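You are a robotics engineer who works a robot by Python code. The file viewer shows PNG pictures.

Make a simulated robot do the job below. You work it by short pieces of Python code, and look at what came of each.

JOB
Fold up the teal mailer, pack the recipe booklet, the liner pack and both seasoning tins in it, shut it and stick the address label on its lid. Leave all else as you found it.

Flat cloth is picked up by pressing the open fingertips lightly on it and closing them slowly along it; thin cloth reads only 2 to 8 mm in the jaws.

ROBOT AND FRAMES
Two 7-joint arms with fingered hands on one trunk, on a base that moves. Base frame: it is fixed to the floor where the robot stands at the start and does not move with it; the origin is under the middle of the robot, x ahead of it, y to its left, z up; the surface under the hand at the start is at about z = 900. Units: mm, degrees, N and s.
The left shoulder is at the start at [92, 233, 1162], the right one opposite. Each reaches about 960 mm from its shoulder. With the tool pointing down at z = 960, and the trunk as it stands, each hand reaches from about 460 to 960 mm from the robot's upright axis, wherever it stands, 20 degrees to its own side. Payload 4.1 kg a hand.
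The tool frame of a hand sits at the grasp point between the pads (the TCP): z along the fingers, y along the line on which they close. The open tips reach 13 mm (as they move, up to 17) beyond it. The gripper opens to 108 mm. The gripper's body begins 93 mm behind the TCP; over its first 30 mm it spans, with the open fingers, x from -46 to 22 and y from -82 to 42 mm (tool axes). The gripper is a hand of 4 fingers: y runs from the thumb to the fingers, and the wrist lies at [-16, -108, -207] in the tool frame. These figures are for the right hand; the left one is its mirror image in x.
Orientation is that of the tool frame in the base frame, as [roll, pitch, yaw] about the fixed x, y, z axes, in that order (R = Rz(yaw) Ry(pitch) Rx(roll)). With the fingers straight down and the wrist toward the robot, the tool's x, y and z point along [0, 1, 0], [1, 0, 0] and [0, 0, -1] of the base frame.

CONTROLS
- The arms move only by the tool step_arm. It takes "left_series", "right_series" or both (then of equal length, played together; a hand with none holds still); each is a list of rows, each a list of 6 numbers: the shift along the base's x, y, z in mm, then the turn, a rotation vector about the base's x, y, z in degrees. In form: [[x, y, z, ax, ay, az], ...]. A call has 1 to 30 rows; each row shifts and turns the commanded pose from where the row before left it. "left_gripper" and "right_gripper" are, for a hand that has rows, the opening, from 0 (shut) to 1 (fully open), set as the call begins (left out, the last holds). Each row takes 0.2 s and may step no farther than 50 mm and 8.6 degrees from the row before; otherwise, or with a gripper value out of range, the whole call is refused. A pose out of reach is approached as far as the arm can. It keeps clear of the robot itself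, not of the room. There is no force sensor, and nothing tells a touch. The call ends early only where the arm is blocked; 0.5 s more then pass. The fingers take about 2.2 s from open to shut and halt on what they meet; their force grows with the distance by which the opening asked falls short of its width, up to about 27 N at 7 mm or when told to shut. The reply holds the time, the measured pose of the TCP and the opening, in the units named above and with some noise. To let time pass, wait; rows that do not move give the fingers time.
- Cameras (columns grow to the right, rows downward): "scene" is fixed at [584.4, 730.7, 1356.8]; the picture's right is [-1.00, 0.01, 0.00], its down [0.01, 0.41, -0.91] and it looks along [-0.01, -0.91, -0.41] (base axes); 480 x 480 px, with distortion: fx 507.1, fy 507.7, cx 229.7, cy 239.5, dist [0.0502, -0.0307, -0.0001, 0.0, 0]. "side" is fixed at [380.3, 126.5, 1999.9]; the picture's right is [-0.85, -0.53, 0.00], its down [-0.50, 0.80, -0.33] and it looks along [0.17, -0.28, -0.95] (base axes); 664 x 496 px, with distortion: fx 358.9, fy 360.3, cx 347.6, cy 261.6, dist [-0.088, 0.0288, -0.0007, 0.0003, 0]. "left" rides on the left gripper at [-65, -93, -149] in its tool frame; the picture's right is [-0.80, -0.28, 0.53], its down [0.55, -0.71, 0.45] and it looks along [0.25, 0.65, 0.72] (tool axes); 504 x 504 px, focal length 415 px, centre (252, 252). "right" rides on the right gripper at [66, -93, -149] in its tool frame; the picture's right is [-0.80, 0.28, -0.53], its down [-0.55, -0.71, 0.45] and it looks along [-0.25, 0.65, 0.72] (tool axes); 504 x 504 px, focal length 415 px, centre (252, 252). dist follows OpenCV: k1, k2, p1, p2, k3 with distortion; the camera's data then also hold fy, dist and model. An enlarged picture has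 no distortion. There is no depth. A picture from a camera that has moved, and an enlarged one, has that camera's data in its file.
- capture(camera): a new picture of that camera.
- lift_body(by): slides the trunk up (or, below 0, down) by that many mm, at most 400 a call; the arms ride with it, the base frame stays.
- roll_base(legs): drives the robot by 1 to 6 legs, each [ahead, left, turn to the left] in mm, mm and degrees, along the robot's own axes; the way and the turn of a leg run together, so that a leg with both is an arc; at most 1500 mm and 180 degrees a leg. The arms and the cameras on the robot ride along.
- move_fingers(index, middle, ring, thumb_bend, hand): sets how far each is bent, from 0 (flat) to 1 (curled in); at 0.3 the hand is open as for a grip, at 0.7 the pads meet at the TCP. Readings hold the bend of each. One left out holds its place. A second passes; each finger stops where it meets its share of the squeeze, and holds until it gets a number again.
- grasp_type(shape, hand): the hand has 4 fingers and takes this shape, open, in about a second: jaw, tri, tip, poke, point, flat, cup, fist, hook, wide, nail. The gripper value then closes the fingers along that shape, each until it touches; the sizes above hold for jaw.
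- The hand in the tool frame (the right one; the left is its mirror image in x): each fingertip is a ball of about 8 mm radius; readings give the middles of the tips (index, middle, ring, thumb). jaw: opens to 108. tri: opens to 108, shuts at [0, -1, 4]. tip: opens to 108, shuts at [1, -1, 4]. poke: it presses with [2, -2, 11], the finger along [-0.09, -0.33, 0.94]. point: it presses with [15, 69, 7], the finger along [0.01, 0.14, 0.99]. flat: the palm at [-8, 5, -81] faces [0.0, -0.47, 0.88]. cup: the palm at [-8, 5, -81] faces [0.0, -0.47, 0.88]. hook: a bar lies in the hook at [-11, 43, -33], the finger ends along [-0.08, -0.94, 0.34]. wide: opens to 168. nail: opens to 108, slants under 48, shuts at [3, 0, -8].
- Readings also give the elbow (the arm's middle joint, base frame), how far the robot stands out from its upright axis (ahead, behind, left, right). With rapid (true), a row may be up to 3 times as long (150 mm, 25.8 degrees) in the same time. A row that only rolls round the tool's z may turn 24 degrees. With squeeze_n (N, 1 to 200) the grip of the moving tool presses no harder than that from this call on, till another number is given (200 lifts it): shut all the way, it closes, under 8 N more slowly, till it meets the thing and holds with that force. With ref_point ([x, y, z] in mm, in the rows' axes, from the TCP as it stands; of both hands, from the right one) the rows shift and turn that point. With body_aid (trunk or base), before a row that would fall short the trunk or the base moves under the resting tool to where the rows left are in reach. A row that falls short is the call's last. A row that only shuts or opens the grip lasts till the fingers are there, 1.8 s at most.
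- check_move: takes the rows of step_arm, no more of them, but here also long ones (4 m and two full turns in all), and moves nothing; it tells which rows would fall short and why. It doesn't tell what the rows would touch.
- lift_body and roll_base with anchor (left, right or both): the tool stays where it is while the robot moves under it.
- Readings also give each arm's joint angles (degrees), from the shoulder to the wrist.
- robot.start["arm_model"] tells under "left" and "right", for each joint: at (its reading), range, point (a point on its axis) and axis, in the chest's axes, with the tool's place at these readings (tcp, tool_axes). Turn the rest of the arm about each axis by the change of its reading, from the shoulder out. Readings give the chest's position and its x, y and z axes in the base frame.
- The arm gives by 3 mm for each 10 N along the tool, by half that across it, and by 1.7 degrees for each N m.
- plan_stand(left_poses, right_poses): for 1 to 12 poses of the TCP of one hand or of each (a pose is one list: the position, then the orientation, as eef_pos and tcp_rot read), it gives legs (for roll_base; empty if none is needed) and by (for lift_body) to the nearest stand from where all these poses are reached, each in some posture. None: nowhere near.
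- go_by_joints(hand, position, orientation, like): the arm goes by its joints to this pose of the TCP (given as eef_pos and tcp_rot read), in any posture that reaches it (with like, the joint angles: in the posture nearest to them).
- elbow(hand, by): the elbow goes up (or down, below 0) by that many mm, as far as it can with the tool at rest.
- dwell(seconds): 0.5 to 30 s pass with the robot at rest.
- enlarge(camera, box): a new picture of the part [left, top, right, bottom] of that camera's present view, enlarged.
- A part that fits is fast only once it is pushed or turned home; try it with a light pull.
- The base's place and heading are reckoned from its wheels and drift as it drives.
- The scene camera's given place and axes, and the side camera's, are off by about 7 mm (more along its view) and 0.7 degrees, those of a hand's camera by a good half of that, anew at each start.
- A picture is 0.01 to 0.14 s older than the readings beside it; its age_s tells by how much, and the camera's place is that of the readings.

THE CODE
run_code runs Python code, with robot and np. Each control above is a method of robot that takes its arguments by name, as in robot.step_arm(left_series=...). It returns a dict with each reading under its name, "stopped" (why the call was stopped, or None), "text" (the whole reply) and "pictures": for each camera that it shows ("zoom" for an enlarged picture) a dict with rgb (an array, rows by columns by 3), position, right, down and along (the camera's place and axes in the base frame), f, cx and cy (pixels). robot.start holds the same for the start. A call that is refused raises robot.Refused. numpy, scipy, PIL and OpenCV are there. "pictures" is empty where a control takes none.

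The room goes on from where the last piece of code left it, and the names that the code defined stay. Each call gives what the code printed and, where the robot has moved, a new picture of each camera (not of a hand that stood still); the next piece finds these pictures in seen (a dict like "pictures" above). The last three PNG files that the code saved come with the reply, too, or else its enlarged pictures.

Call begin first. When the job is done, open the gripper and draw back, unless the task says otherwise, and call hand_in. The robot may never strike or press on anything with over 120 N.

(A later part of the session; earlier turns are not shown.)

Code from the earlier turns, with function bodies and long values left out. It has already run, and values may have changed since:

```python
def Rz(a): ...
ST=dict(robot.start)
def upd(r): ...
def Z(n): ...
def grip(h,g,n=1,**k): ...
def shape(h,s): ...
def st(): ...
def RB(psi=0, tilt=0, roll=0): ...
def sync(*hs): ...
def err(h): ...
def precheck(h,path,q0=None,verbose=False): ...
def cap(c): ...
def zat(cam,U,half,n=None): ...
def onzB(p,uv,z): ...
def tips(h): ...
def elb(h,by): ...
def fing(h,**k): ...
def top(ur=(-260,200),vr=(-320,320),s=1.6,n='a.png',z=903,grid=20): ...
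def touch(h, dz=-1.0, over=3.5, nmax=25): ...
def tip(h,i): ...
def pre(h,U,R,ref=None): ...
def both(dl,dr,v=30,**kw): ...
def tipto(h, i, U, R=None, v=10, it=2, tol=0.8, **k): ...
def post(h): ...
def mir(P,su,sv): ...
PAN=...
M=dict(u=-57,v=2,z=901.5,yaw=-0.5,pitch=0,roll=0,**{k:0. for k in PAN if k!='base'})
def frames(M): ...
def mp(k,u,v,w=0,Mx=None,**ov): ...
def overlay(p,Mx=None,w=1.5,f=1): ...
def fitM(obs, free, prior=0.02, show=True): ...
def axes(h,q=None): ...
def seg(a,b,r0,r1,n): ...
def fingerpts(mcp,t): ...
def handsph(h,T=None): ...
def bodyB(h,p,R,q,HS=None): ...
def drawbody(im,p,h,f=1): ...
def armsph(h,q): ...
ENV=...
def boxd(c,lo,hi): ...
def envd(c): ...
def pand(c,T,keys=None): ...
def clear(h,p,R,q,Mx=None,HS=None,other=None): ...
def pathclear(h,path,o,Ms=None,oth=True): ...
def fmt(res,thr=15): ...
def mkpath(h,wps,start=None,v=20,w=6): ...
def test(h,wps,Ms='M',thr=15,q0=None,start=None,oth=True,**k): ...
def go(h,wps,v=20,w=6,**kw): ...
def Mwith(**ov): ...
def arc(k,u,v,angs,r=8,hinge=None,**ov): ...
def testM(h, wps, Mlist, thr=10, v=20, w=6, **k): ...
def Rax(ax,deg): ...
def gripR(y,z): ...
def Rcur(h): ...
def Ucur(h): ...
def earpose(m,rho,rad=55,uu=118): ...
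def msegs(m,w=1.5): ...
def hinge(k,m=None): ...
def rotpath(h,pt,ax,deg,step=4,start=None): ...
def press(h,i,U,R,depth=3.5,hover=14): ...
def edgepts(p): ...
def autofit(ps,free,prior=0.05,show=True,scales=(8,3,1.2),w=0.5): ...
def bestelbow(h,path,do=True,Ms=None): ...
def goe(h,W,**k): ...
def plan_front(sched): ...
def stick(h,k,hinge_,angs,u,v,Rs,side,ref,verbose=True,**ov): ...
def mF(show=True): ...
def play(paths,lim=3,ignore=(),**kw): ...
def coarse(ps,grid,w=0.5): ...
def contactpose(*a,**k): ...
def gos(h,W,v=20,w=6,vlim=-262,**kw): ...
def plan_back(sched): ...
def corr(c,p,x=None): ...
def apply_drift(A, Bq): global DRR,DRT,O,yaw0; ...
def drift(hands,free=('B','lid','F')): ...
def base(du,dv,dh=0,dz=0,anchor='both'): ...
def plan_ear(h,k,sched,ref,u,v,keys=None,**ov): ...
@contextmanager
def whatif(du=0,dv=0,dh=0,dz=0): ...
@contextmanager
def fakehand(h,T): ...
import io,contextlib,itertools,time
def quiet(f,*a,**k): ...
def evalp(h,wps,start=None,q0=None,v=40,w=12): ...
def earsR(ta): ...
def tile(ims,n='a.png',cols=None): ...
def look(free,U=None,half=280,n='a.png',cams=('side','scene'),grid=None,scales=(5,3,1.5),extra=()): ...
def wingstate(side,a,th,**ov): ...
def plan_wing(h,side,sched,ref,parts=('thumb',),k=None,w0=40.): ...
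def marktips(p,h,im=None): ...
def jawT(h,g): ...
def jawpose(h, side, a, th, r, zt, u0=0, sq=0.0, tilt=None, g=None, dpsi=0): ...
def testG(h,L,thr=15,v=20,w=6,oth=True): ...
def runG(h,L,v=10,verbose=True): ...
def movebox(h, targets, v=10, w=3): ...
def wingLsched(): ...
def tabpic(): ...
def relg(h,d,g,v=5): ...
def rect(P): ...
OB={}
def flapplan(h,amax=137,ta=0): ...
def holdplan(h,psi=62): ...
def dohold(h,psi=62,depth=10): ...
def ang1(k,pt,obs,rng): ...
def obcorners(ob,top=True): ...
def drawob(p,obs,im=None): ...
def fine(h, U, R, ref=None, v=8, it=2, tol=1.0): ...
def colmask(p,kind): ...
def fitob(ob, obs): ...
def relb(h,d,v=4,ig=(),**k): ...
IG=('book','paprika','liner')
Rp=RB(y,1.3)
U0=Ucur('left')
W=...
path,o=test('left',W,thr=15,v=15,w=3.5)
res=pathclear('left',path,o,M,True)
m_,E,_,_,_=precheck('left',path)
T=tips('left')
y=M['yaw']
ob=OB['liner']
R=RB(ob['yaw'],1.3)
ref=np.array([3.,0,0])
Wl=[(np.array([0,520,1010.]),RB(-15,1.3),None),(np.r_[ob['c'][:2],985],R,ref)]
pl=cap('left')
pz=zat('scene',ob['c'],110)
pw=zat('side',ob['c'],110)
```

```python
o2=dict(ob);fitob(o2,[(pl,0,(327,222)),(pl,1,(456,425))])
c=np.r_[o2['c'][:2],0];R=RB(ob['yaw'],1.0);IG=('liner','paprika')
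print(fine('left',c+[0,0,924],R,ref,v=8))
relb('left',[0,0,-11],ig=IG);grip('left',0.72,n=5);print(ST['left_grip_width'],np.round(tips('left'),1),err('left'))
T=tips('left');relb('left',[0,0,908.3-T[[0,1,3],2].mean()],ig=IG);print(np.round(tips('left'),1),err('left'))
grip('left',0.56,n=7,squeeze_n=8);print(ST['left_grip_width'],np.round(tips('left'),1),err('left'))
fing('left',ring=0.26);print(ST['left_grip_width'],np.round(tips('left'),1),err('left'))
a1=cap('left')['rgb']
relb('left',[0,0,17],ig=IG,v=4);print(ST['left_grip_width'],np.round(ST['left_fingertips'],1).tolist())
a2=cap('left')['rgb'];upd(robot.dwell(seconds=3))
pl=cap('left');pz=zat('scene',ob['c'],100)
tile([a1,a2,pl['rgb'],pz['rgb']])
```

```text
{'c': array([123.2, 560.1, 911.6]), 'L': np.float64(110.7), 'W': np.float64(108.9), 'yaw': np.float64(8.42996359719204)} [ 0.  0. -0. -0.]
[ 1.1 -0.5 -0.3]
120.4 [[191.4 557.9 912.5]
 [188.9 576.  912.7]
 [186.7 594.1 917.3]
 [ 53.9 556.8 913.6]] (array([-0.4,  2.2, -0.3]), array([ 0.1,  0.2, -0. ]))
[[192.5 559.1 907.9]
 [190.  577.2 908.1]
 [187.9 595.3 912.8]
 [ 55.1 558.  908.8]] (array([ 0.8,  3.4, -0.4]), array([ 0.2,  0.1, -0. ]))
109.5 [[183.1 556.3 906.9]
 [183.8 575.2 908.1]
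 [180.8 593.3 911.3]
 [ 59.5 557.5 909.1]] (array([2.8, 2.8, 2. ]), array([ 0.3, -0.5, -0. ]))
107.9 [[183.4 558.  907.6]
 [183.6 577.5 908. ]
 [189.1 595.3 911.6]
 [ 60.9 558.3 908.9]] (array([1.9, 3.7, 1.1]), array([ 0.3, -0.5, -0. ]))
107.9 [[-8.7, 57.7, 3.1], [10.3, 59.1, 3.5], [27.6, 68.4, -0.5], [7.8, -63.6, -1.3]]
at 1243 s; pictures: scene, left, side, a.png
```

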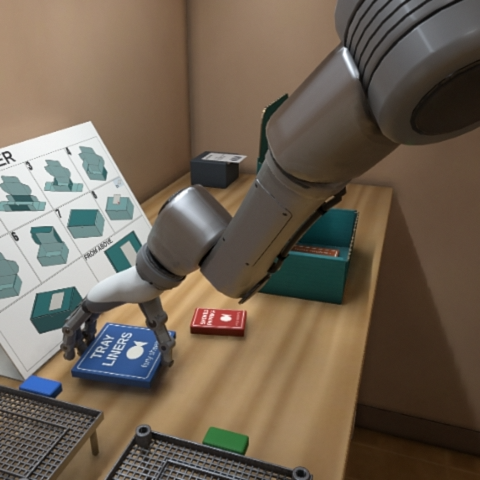

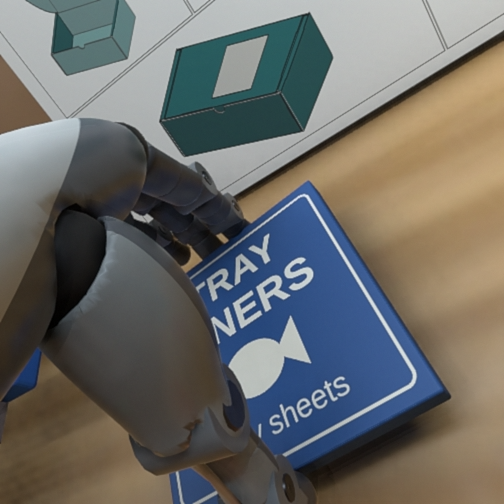

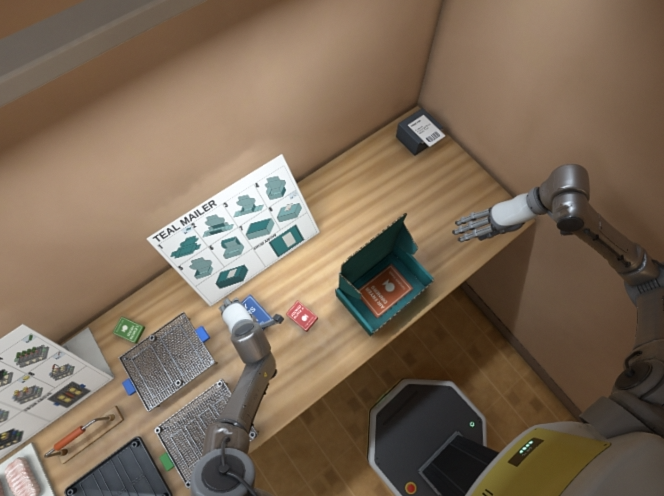

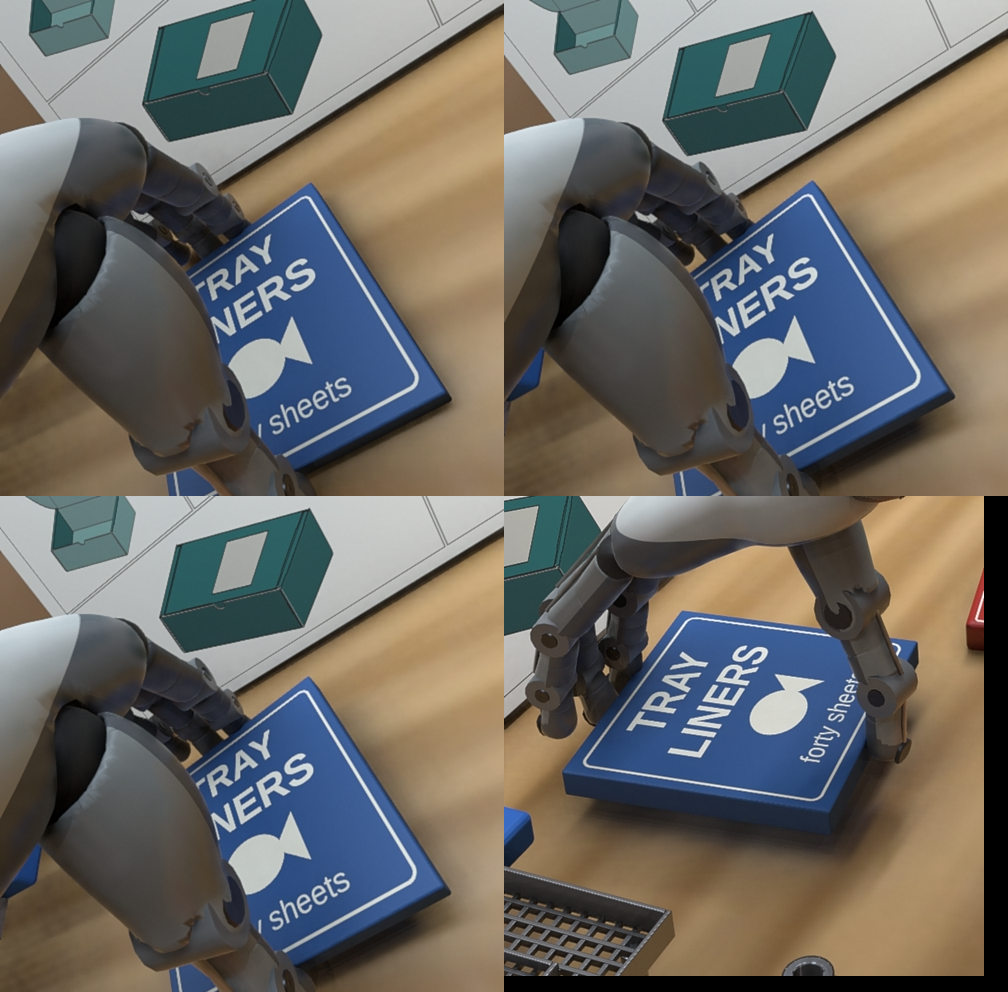

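```python
Rp=RB(y+2,1.0);U0=Ucur('left')
W=[(U0+[-30,-5,40],None,None),(np.array([-110,425,1015.]),RB(0,1.0),None),(mp('base',-90,110,114),Rp,None),(mp('base',-60,-3,112),Rp,None),(mp('base',-5,-3,108),Rp,None),(mp('base',-4,-3,55),Rp,None)]
path,o=test('left',W,thr=15,v=15,w=3.5)
res=pathclear('left',path,o,M,True);m_,E,_,_,_=precheck('left',path)
if min(d for k,(d,i) in res.items() if k[1] in PAN)>1 and m_>4:
    go('left',W,v=15,w=3.5,ignore=IG);print(ST['left_grip_width'],err('left'),np.round(ST['left_fingertips'],1).tolist())
    ps=look([],U=mp('base',0,0,50),half=160,extra=('left','right'));tile([p['rgb'] for p in ps])
```

```text
left marg 18 err 0.0 vmin 177 elbclr 304 q [  75.8    6.6 -106.9   88.7   33.2  -74.4  120.3] elb [-192.4  487.7 1304.5]
   n 47 ring-lid:7@42 ring-B:8@46 thumb-F:8@46 mid-liner:13@0 idx-liner:13@0
107.9 (array([-0.8,  3.1, -2.2]), array([ 0.4,  0.2, -0. ])) [[-8.7, 57.7, 3.1], [10.3, 59.1, 3.5], [27.6, 68.4, -0.5], [7.8, -63.6, -1.3]]
at 1253 s; pictures: scene, left, side, a.png
```

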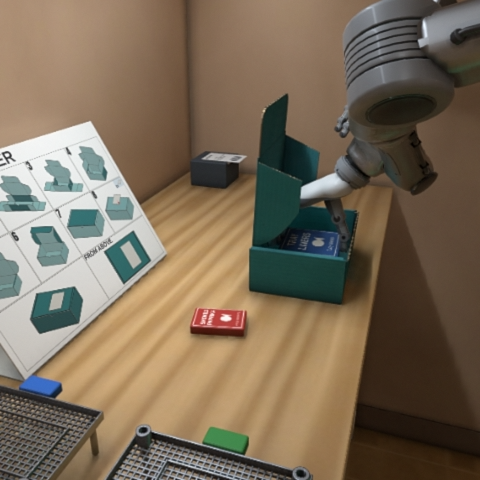

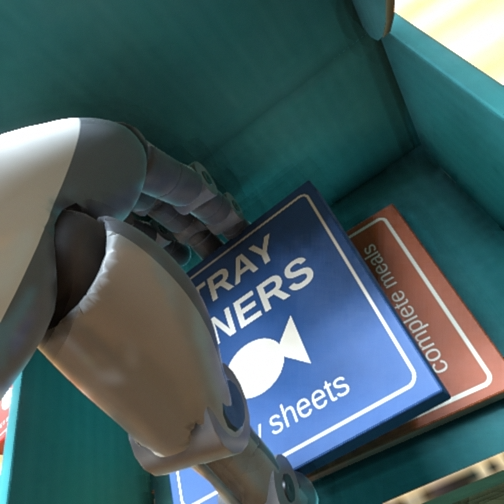

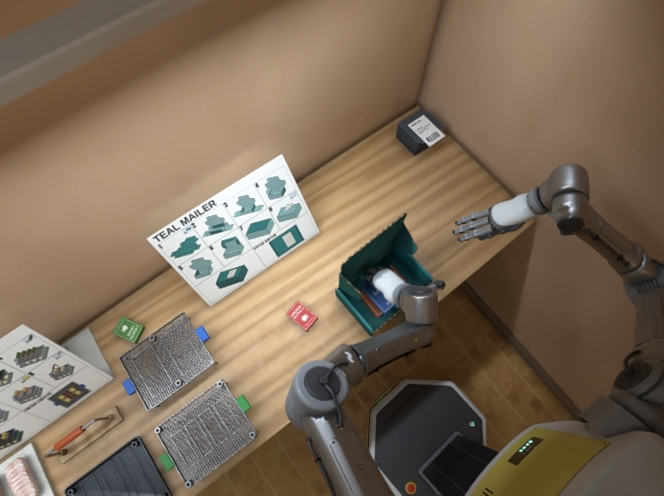

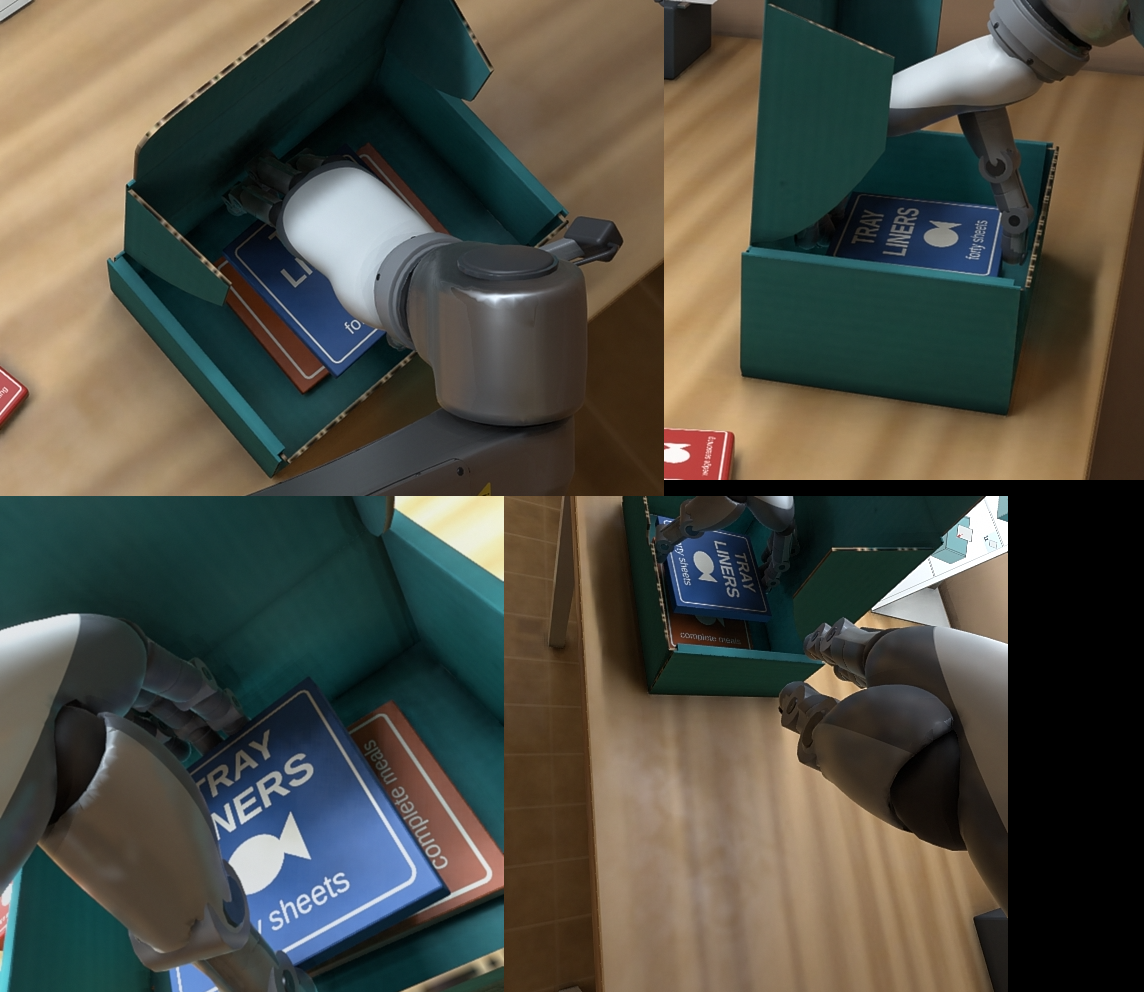

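```python
T=tips('left');relb('left',[2.5,0,919.0-T[[0,1,3],2].mean()],v=6);print(np.round(tips('left'),1),err('left'))
grip('left',0.705,n=5);print(ST['left_grip_width'],np.round(tips('left'),1));sync('left')
relb('left',[0,0,25],v=6);grip('left',0.6,n=2)
go('left',[W[4],W[3],W[2],(np.array([-110,425,1015.]),RB(5,1),None)],v=25)
del ENV['liner']
shape('left','jaw');grip('left',1.0)
ps=look(['u','v','yaw','lid'],U=mp('base',0,0,50),half=170,extra=('right',))
ob=OB['paprika'];pz=zat('scene',ob['c'],70);pw=zat('side',ob['c'],70)
tile([ps[0]['rgb'],drawob(pz,[ob]),drawob(pw,[ob])])
```

```text
[[   7.4  168.1  921.9]
 [   7.4  187.2  921.7]
 [  15.4  205.1  925.9]
 [-114.8  175.7  924.8]] (array([0.8, 1.7, 1.6]), array([ 0.4,  0.2, -0. ]))
118.5 [[  11.2  168.8  923.6]
 [   9.8  188.5  924.2]
 [   9.   204.7  927.7]
 [-113.2  175.1  924.2]]
{'u': -49.8, 'v': 174.5, 'yaw': 1.8, 'lid': 2.8} med 1.24 inl 0.63 n 1339
at 1265 s; pictures: scene, left, side, a.png
```

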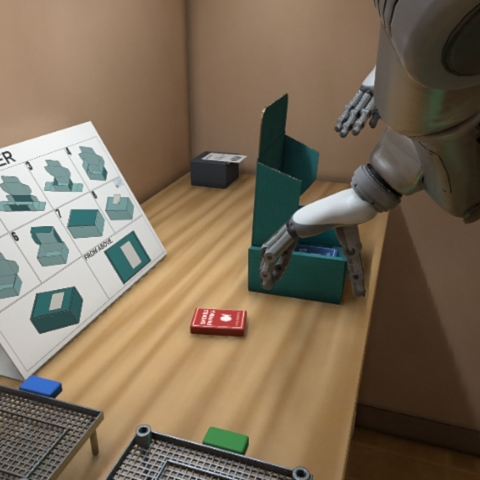

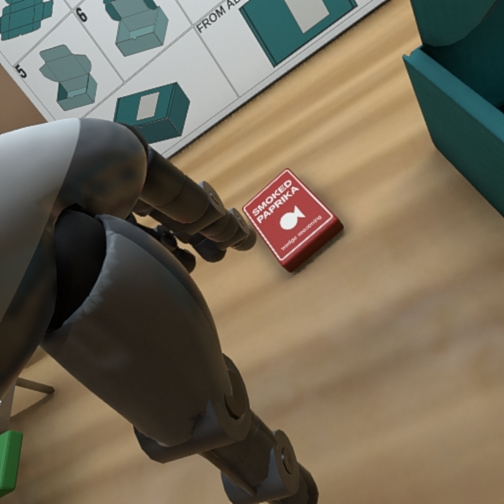

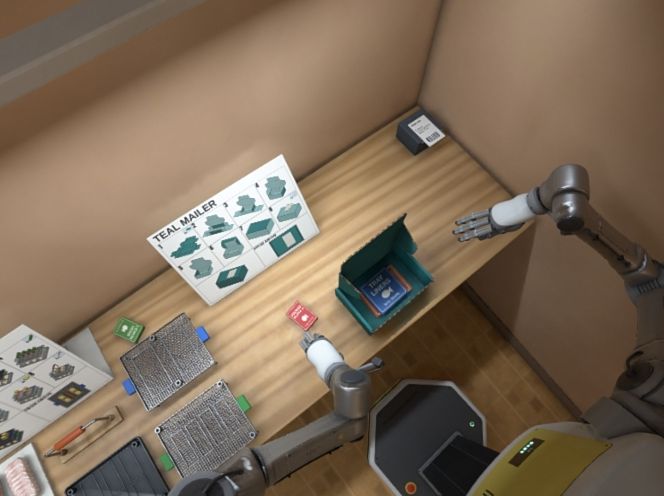

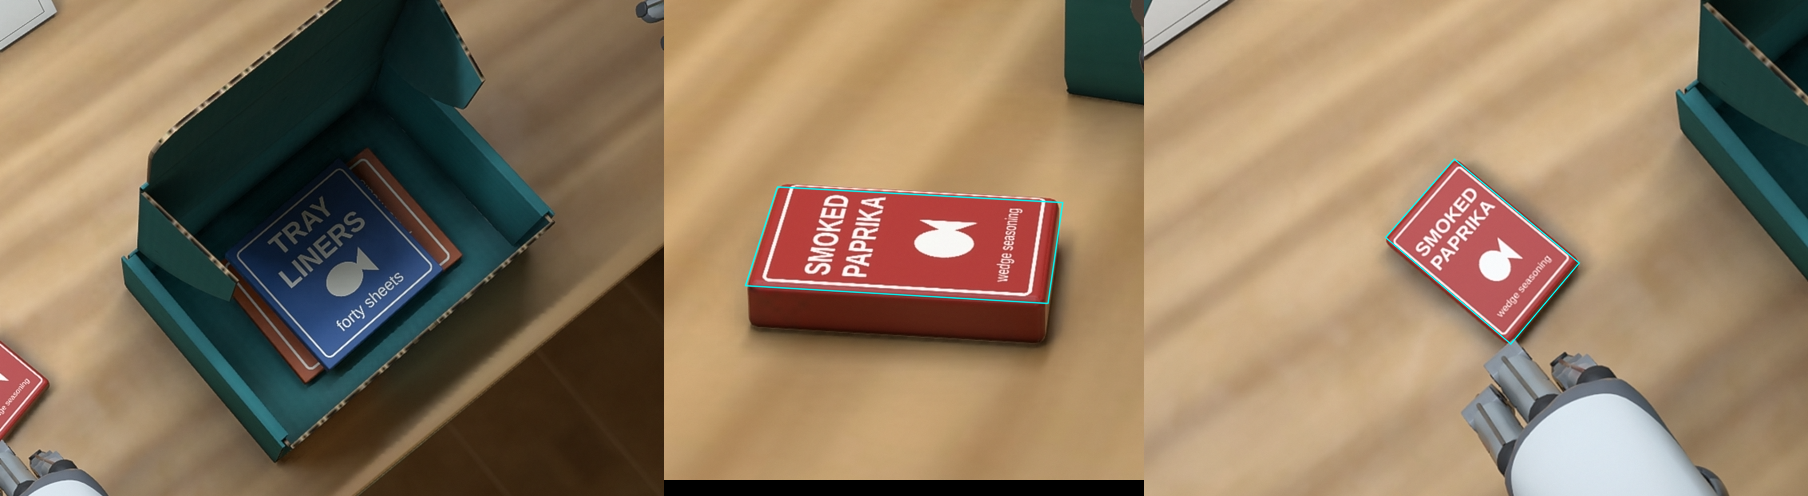

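```python
P=np.array([onzB(ps[0],a,922.5) for a in[(339,160),(444,268),(329,371),(225,252)]]).reshape(4,3)
loc=lambda P:(np.array(P)-[M['u'],M['v'],0])@Rz(M['yaw'])
print(np.round(loc(P),1),loc(P.mean(0)));LC=loc(P.mean(0))
R=RB(ob['yaw'],1.0);ref=np.array([8.,0,0])
Wl=[(np.r_[ob['c'][:2],990],R,ref),(np.r_[ob['c'][:2],945],R,ref)]
test('left',Wl+[(np.r_[ob['c'][:2],913],R,ref)],thr=30)
go('left',Wl,v=20);sync('left');print(fine('left',np.r_[ob['c'][:2],940],R,ref))
pl=cap('left');pz=zat('scene',ob['c'],80)
tile([marktips(p,'left',drawob(p,[ob])) for p in(pl,pz)])
```

```text
[[ 51.3 -55.4 922.5]
 [-56.9 -59.4 922.5]
 [-60.1  52.2 922.5]
 [ 51.3  53.  922.5]] [ -3.6  -2.4 922.5]
left marg 21 err 0.0 vmin 402 elbclr 316 q [  70.8   29.4 -112.3   86.1   26.7  -56.7  119.5] elb [-209.9  642.8 1316. ]
   n 13 idx-paprika:-2@12 ring-paprika:-1@12 mid-paprika:-1@12 thumb-paprika:-0@12 idx-table:1@12 thumb-table:2@12 mid-table:2@12 ring-table:7@12 cam-DL:22@9
[0.8 0.  0.5]
at 1268 s; pictures: scene, left, side, a.png
```

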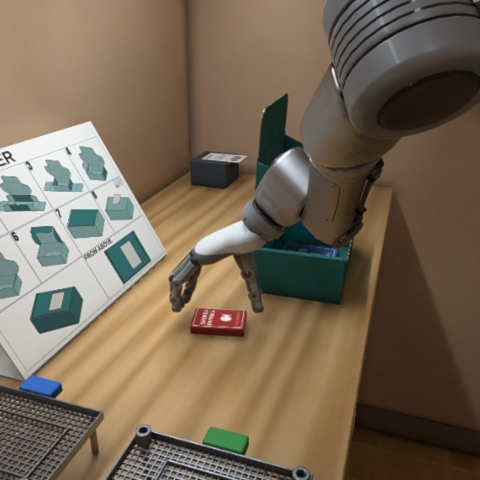

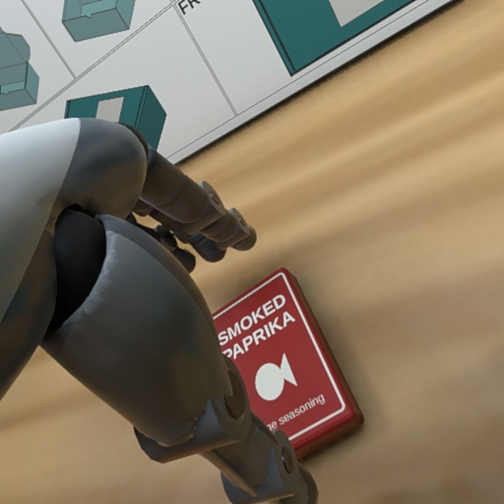

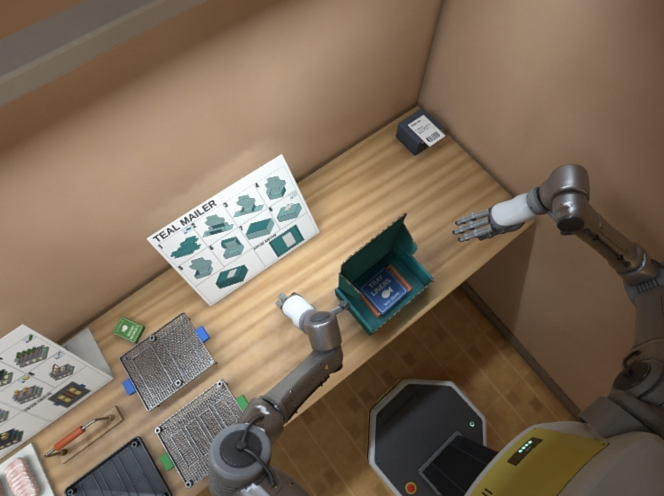

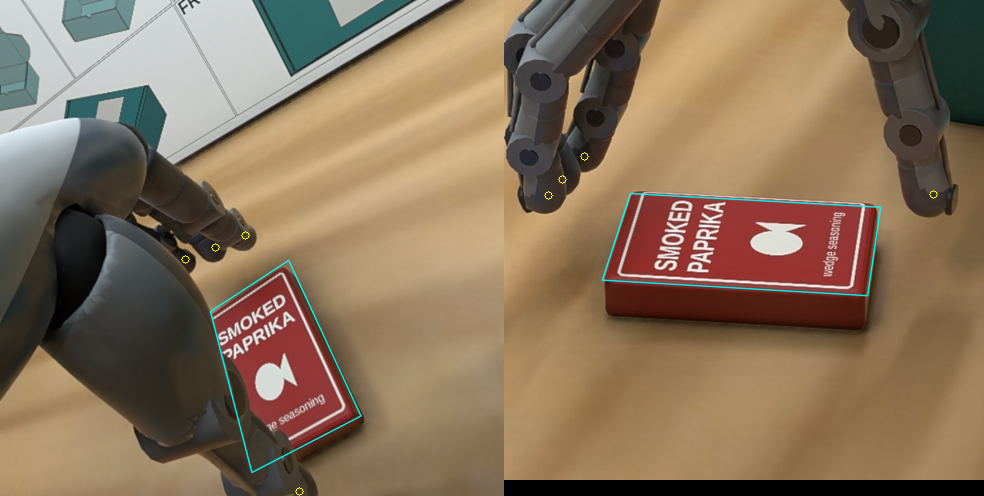

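```python
IG=('paprika',)
T=tips('left');relb('left',[-1.5,0,908.7-T[[0,1,3],2].mean()],v=7,ig=IG);print(np.round(tips('left'),1),err('left'))
grip('left',0.6,n=7,squeeze_n=9);print(ST['left_grip_width'],ST['left_bend'],np.round(tips('left'),1),err('left'))
fing('left',ring=0.34)
a1=cap('left')['rgb']
relb('left',[0,0,20],ig=IG,v=5);print(ST['left_grip_width'],np.round(ST['left_fingertips'],1).tolist())
upd(robot.dwell(seconds=2))
pl=cap('left');pz=zat('scene',ob['c'],90)
tile([a1,pl['rgb'],pz['rgb']])
```

```text
[[ 95.  413.6 908. ]
 [ 94.8 431.6 909.2]
 [ 92.1 448.6 913.8]
 [-24.  401.1 909.5]] (array([-0.7, -2.4, -0.3]), array([-0. ,  0.2,  0.2]))
84.3 [0.38, 0.39, 0.39, 0.4] [[ 88.  411.6 908.3]
 [ 83.4 430.6 909.5]
 [ 79.9 447.2 913.2]
 [ -9.7 402.9 908.2]] (array([-1. , -2.1, -0.2]), array([-0.3,  0.2,  0.3]))
82.7 [[-9.1, 49.9, 5.0], [10.4, 49.8, 3.8], [26.7, 56.5, -0.6], [4.9, -47.2, 3.9]]
at 1276 s; pictures: scene, left, side, a.png
```

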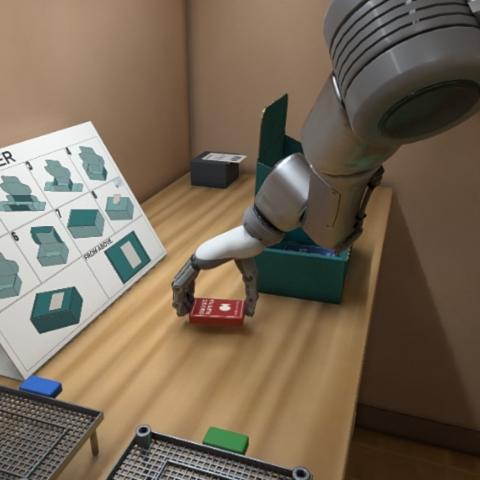

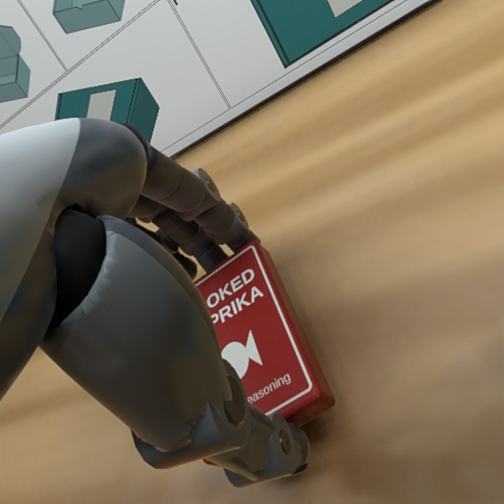

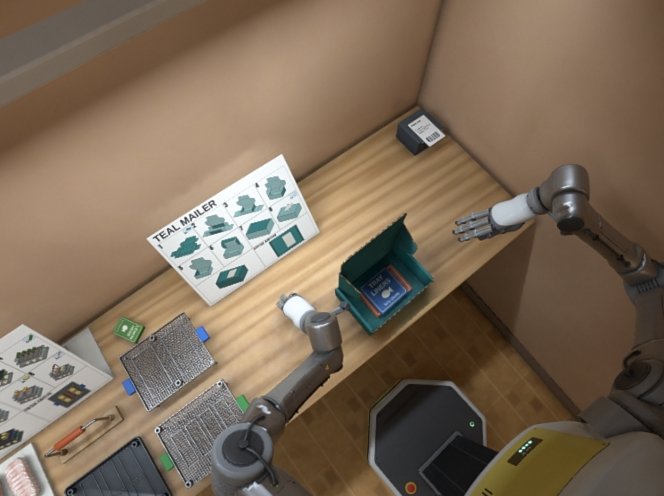

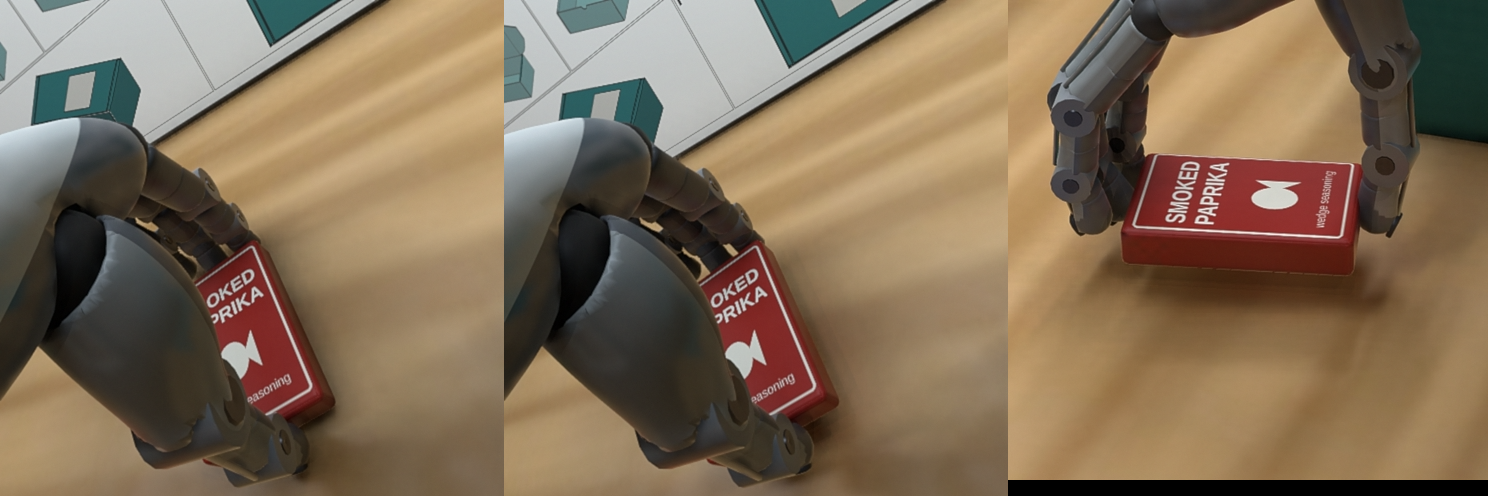

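```python
y=M['yaw'];Rp=RB(y,1.0);U0=Ucur('left')
W=[(U0+[-30,10,30],None,None),(np.array([-110,425,1015.]),RB(5,1.0),None),(mp('base',-90,110,114),Rp,None),(mp('base',-60,-30,112),Rp,None),(mp('base',-4,-43,108),Rp,None),(mp('base',-4,-43,50),Rp,None)]
path,o=test('left',W,thr=20,v=18,w=3.5)
res=pathclear('left',path,o,M,True);m_,E,_,_,_=precheck('left',path)
if min(d for k,(d,i) in res.items() if k[1] in PAN)>1 and m_>4:
    go('left',W,v=18,w=3.5,ignore=IG);print(ST['left_grip_width'],err('left'))
    T=tips('left');relb('left',[0,0,931.5-T[[0,1,3],2].mean()],v=5);print(np.round(tips('left'),1),err('left'))
    ps=look([],U=mp('base',0,0,50),half=160,extra=('left','right'));tile([p['rgb'] for p in ps])
```

```text
left marg 17 err 0.1 vmin 144 elbclr 299 q [  76.6    1.3 -106.8   82.    35.1  -71.6  117.5] elb [-200.6  452.2 1299.3]
   n 36 ring-lid:11@31 thumb-F:14@28 ring-B:14@34 thumb-paprika:15@0 idx-paprika:15@0 idx-L1:16@18 mid-paprika:16@0 idx-L2:17@18 ring-DL:17@22 idx-L3:17@18 mid-L1:18@19 mid-L2:18@19 idx-FL:19@18 mid-L3:19@19 mid-lid:20@31 mid-FL:20@19
82.6 (array([ 2.1,  0.6, -0.8]), array([-0.2,  0.1, -0.2]))
[[ -2.1 123.  932.7]
 [ -2.7 142.5 933.8]
 [  3.4 159.  938.3]
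 [-99.5 134.4 932.2]] (array([ 0.1, -0.6,  0.6]), array([-0.2,  0.1, -0.2]))
at 1285 s; pictures: scene, left, side, a.png
```

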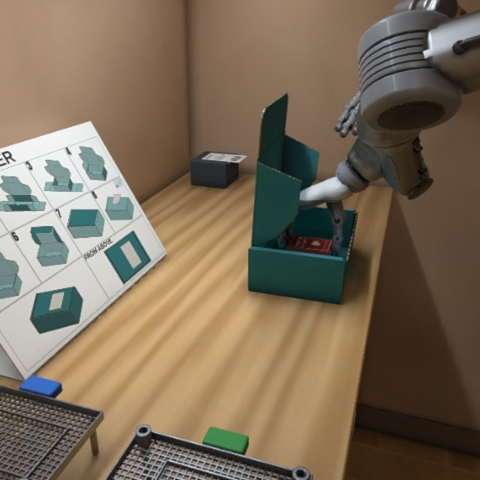

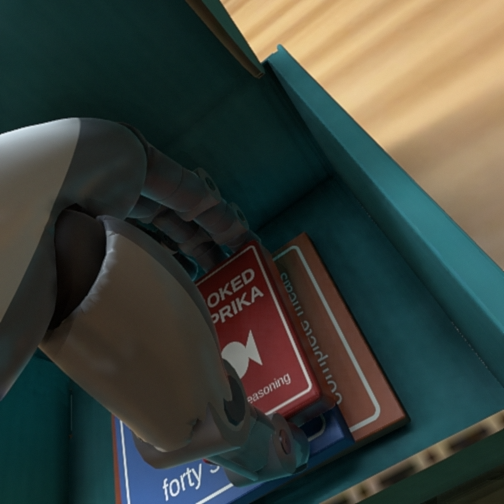

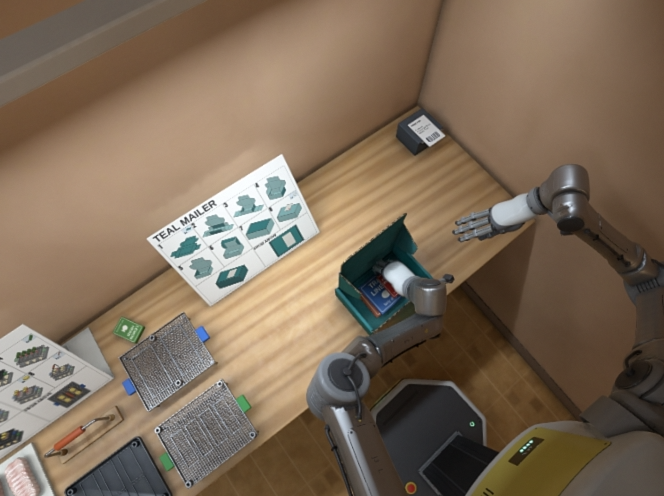

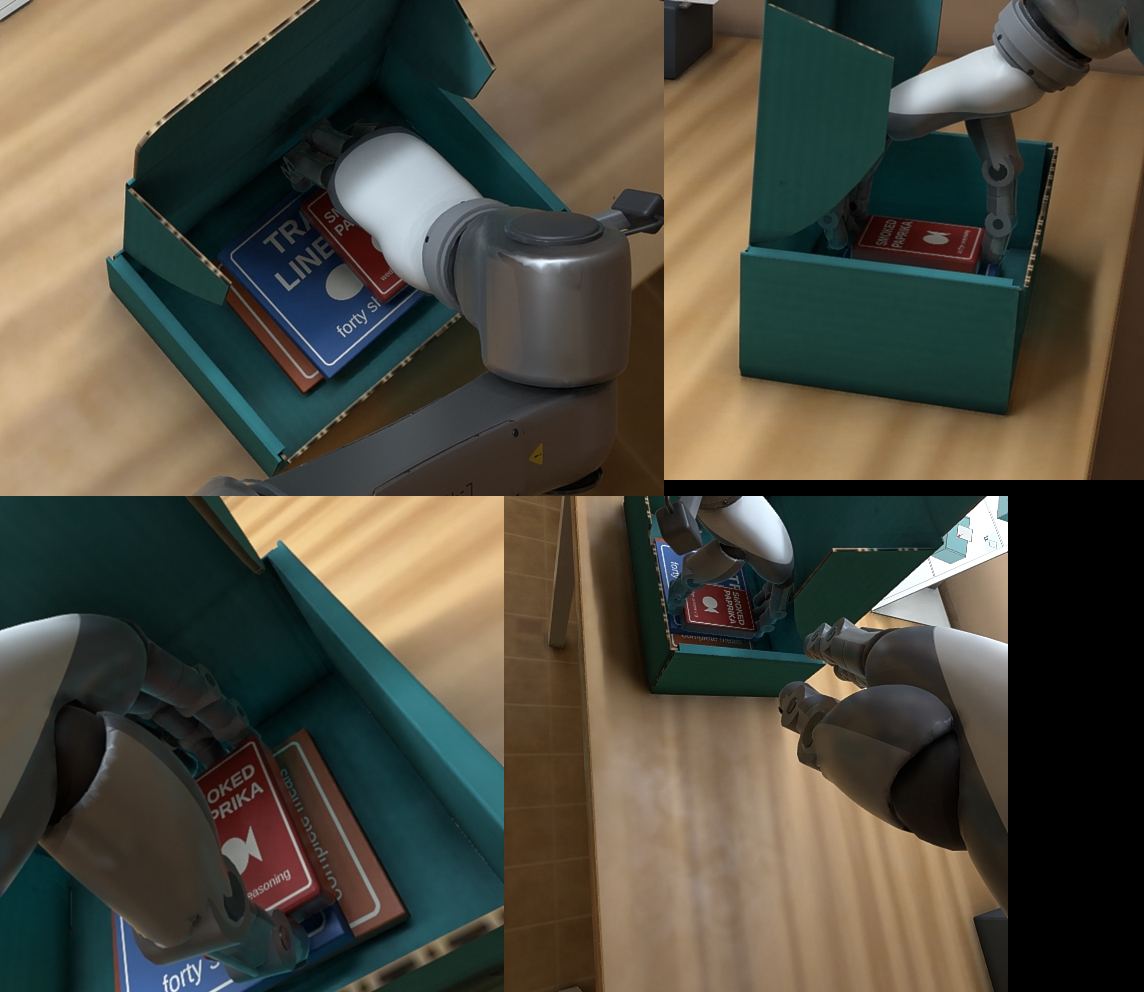

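```python
relb('left',[0,0,-1.5],v=3);grip('left',0.9,n=4);sync('left');relb('left',[0,0,25],v=8)
go('left',[W[4],W[3],W[2],(np.array([-120,430,1030.]),RB(5,1),None),(np.array([-90,560,1090.]),RB(0,1),None)],v=28)
del ENV['paprika']
ENV['racks']=([-170,680,900],[262,990,968])
ob=OB['herb'];ob['c'][2]=914.7;R=RB(ob['yaw'],1.0);ref=np.array([6.,0,0])
st()
for du,dv,dh,dz in((30,270,-34,-80),(40,330,-30,-80),(50,380,-25,-60),(60,400,-20,-80)):
    with contextlib.redirect_stdout(io.StringIO()), whatif(du,dv,dh,dz):
        Wl=[(np.array([100,800,1080.]),RB(20,1),None),(np.r_[ob['c'][:2],1030],R,ref),(np.r_[ob['c'][:2],913],R,ref)]
        m,E,env,o=evalp('left',Wl)
    print((du,dv,dh,dz),'marg %.0f err %.0f env %.0f'%(m,E,env),np.round(o[-1][0]),np.round(o[-1][2][3]))
pw=zat('side',ob['c'],200);tile([drawob(pw,[ob]),zat('side',mp('base',0,0,30),150)['rgb']])
```

```text
left B [ -92.9  560.  1089.7] [179.4, -0.3, 69.4] q [83.4, 71.0, -118.3, 131.6, 17.8, -54.2, 108.8] elbB [-332.1  835.6 1472.6]
right B [-147.8 -119.7 1122.1] [-169.7, -0.1, 124.0] q [-0.3, 58.6, 11.8, 127.1, 79.2, -91.6, -19.6] elbB [-488.  -275.2 1215.2]
t 1294.5 stopped None robot [-71.4, 140.9, -16.8] chest [-67.0, 138.7, 1411.3] out [638.0, 289.0, 607.0, 653.0]
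(30, 270, -34, -80) marg 1 err 60 env 40 [  75.   64. -142.   61.   70.  -22.  112.] [ -37.  830. 1334.]
(40, 330, -30, -80) marg 1 err 35 env 40 [  79.   57. -138.   63.   68.  -29.  115.] [ -31.  877. 1335.]
(50, 380, -25, -60) marg 1 err 0 env 40 [  80.   43. -141.   59.   73.  -31.  115.] [ -30.  890. 1334.]
(60, 400, -20, -80) marg 7 err 0 env 40 [  73.   43. -109.   56.   59.  -49.  103.] [ -46.  956. 1276.]
at 1295 s; pictures: scene, left, side, a.png
```

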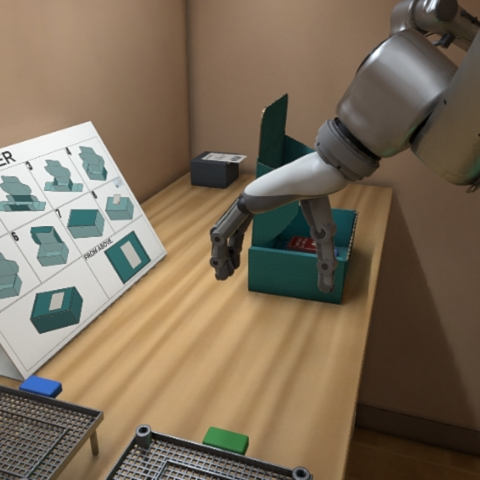

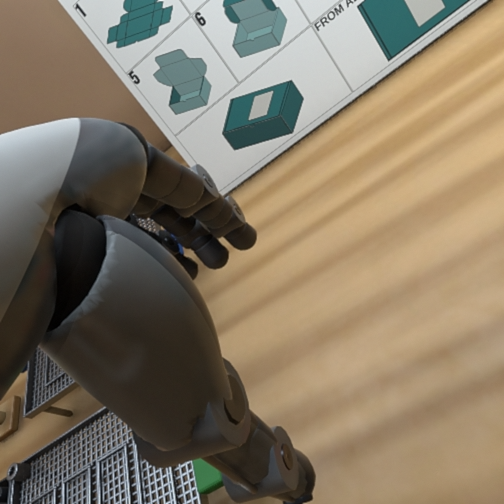

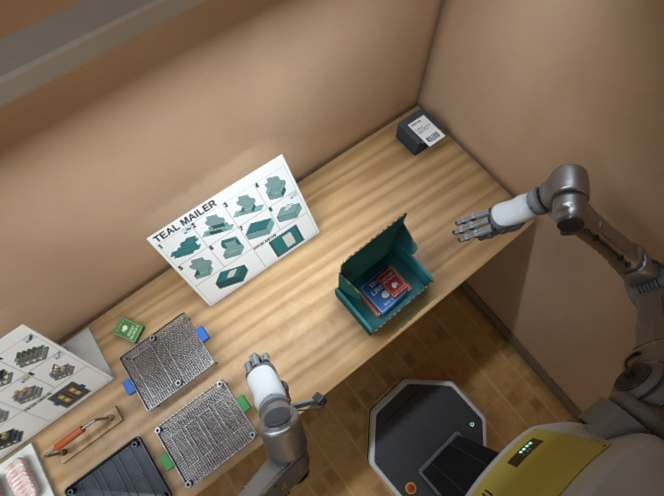

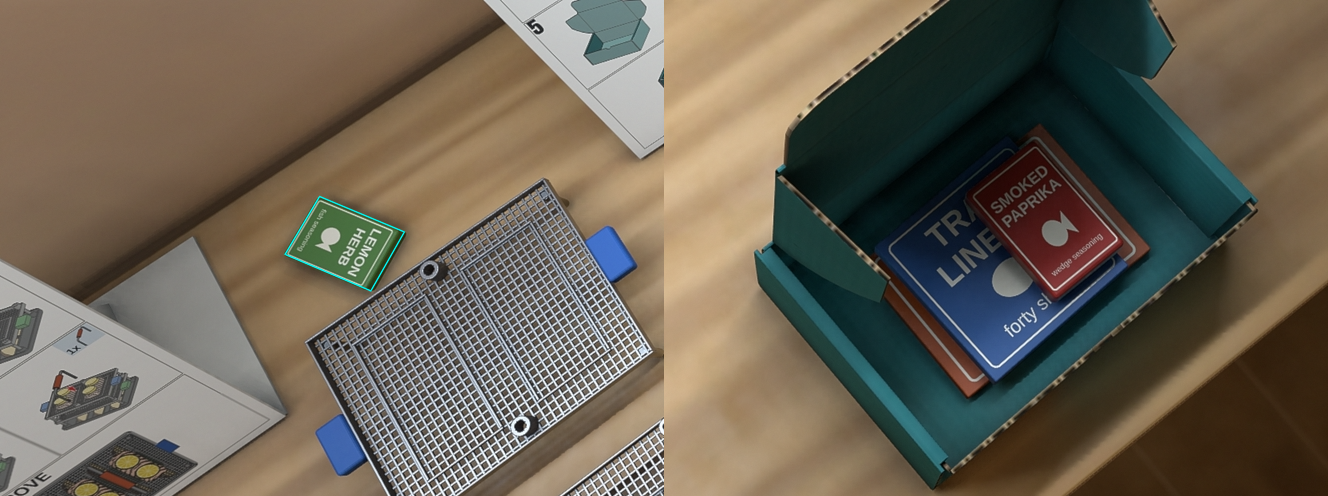

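```python
elb('left',-90);relb('left',[20,0,50],v=25)
relb('right',[-20,10,25],v=20)
base(0,200,-8,0,anchor=None);st()
base(55,200,-12,0,anchor=None);st()
```

```text
robot [-626.8  491.3    0. ] -4.120468378989255 1409.4
left B [ -36.   676.6 1139.8] [179.4, -0.3, 60.5] q [65.9, 73.7, -85.1, 133.1, 33.8, -63.9, 87.2] elbB [-286.6 1017.3 1422.7]
right B [-232.9   24.3 1145.6] [-169.9, -0.3, 115.6] q [-1.8, 60.2, 15.7, 132.1, 82.5, -93.3, -15.5] elbB [-577.2  -96.6 1228.3]
t 1300.0 stopped None robot [4.8, 331.9, -25.2] chest [3.3, 323.6, 1409.4] out [660.0, 289.0, 622.0, 664.0]
robot [-575.7  685.2    0. ] -15.320468378989254 1409.4
left B [  45.6  755.4 1138.7] [179.2, -0.1, 48.9] q [65.9, 73.7, -85.1, 133.1, 33.8, -63.9, 87.2] elbB [-130.5 1134.4 1422.1]
right B [-279.7  157.7 1146.6] [-169.7, -0.1, 104.0] q [-1.8, 60.2, 15.7, 132.1, 82.6, -93.3, -15.5] elbB [-643.2  106.8 1226.1]
t 1302.2 stopped None robot [122.2, 494.5, -36.4] chest [126.4, 491.5, 1409.4] out [660.0, 289.0, 628.0, 659.0]
at 1302 s; pictures: scene, right, left, side
```

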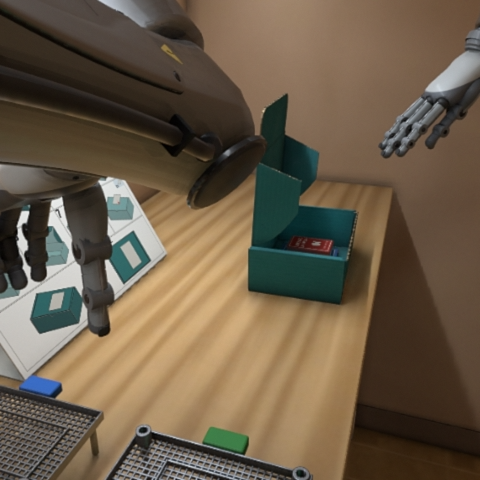

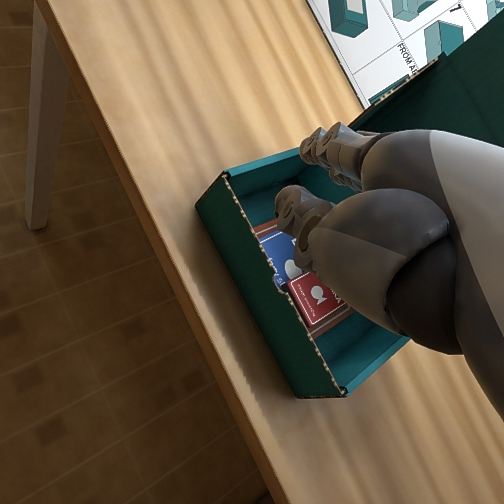

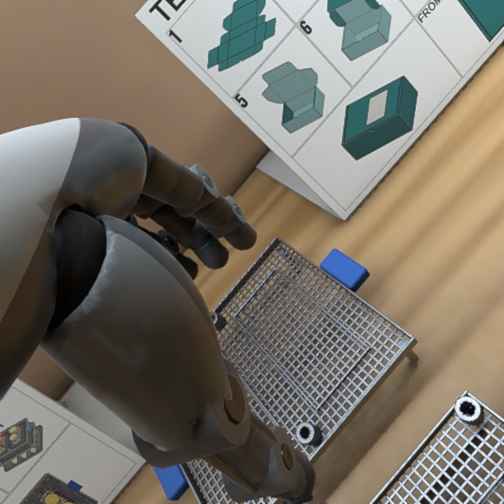

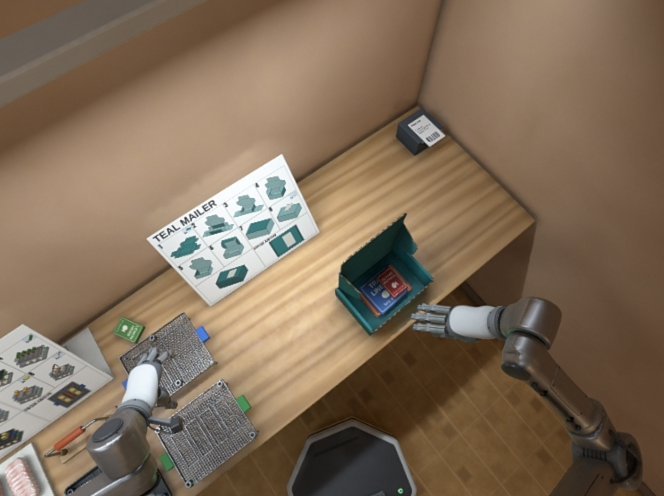

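```python
base(0,0,0,-60,anchor=None)
Wl=[(np.array([220,850,1070.]),RB(20,1),None),(np.r_[ob['c'][:2],1010],R,ref)]
bestelbow('left',mkpath('left',Wl+[(np.r_[ob['c'][:2],913],R,ref)]))
test('left',Wl+[(np.r_[ob['c'][:2],913],R,ref)],thr=40)
go('left',Wl[:1],v=25);p0=cap('left')
go('left',Wl[1:],v=20);sync('left');st()
pl=cap('left');pw=zat('side',ob['c'],120)
tile([marktips(p,'left',drawob(p,[ob])) for p in(pl,pw)]+[drawob(p0,[ob])])
```

```text
robot [-575.8  685.1    0. ] -15.320468378989254 1348.8
left elbow by 0 marg 11 env 40
left marg 14 err 0.0 vmin 800 elbclr 236 q [ 63.1  38.8 -87.   47.3  48.4 -53.9  92.2] elb [ -67.9  948.3 1236.1]
   n 22 thumb-table:1@21 idx-table:3@21 mid-table:3@21 ring-table:6@21 thumb-racks:12@20 idx-wallB:37@16
left B [ 331.5  873.3 1007.9] [179.2, -0.3, 100.2] q [67.8, 49.1, -82.8, 64.5, 49.1, -64.7, 92.3] elbB [ -64.   999.2 1293.3]
right B [-280.6  154.5 1086.3] [-169.7, -0.2, 103.9] q [-2.0, 60.2, 15.9, 132.3, 82.7, -93.4, -15.4] elbB [-644.9  107.  1166.7]
t 1307.4 stopped None robot [122.1, 494.4, -36.4] chest [126.4, 488.7, 1350.0] out [881.0, 289.0, 515.0, 661.0]
at 1307 s; pictures: scene, right, left, side, a.png
```

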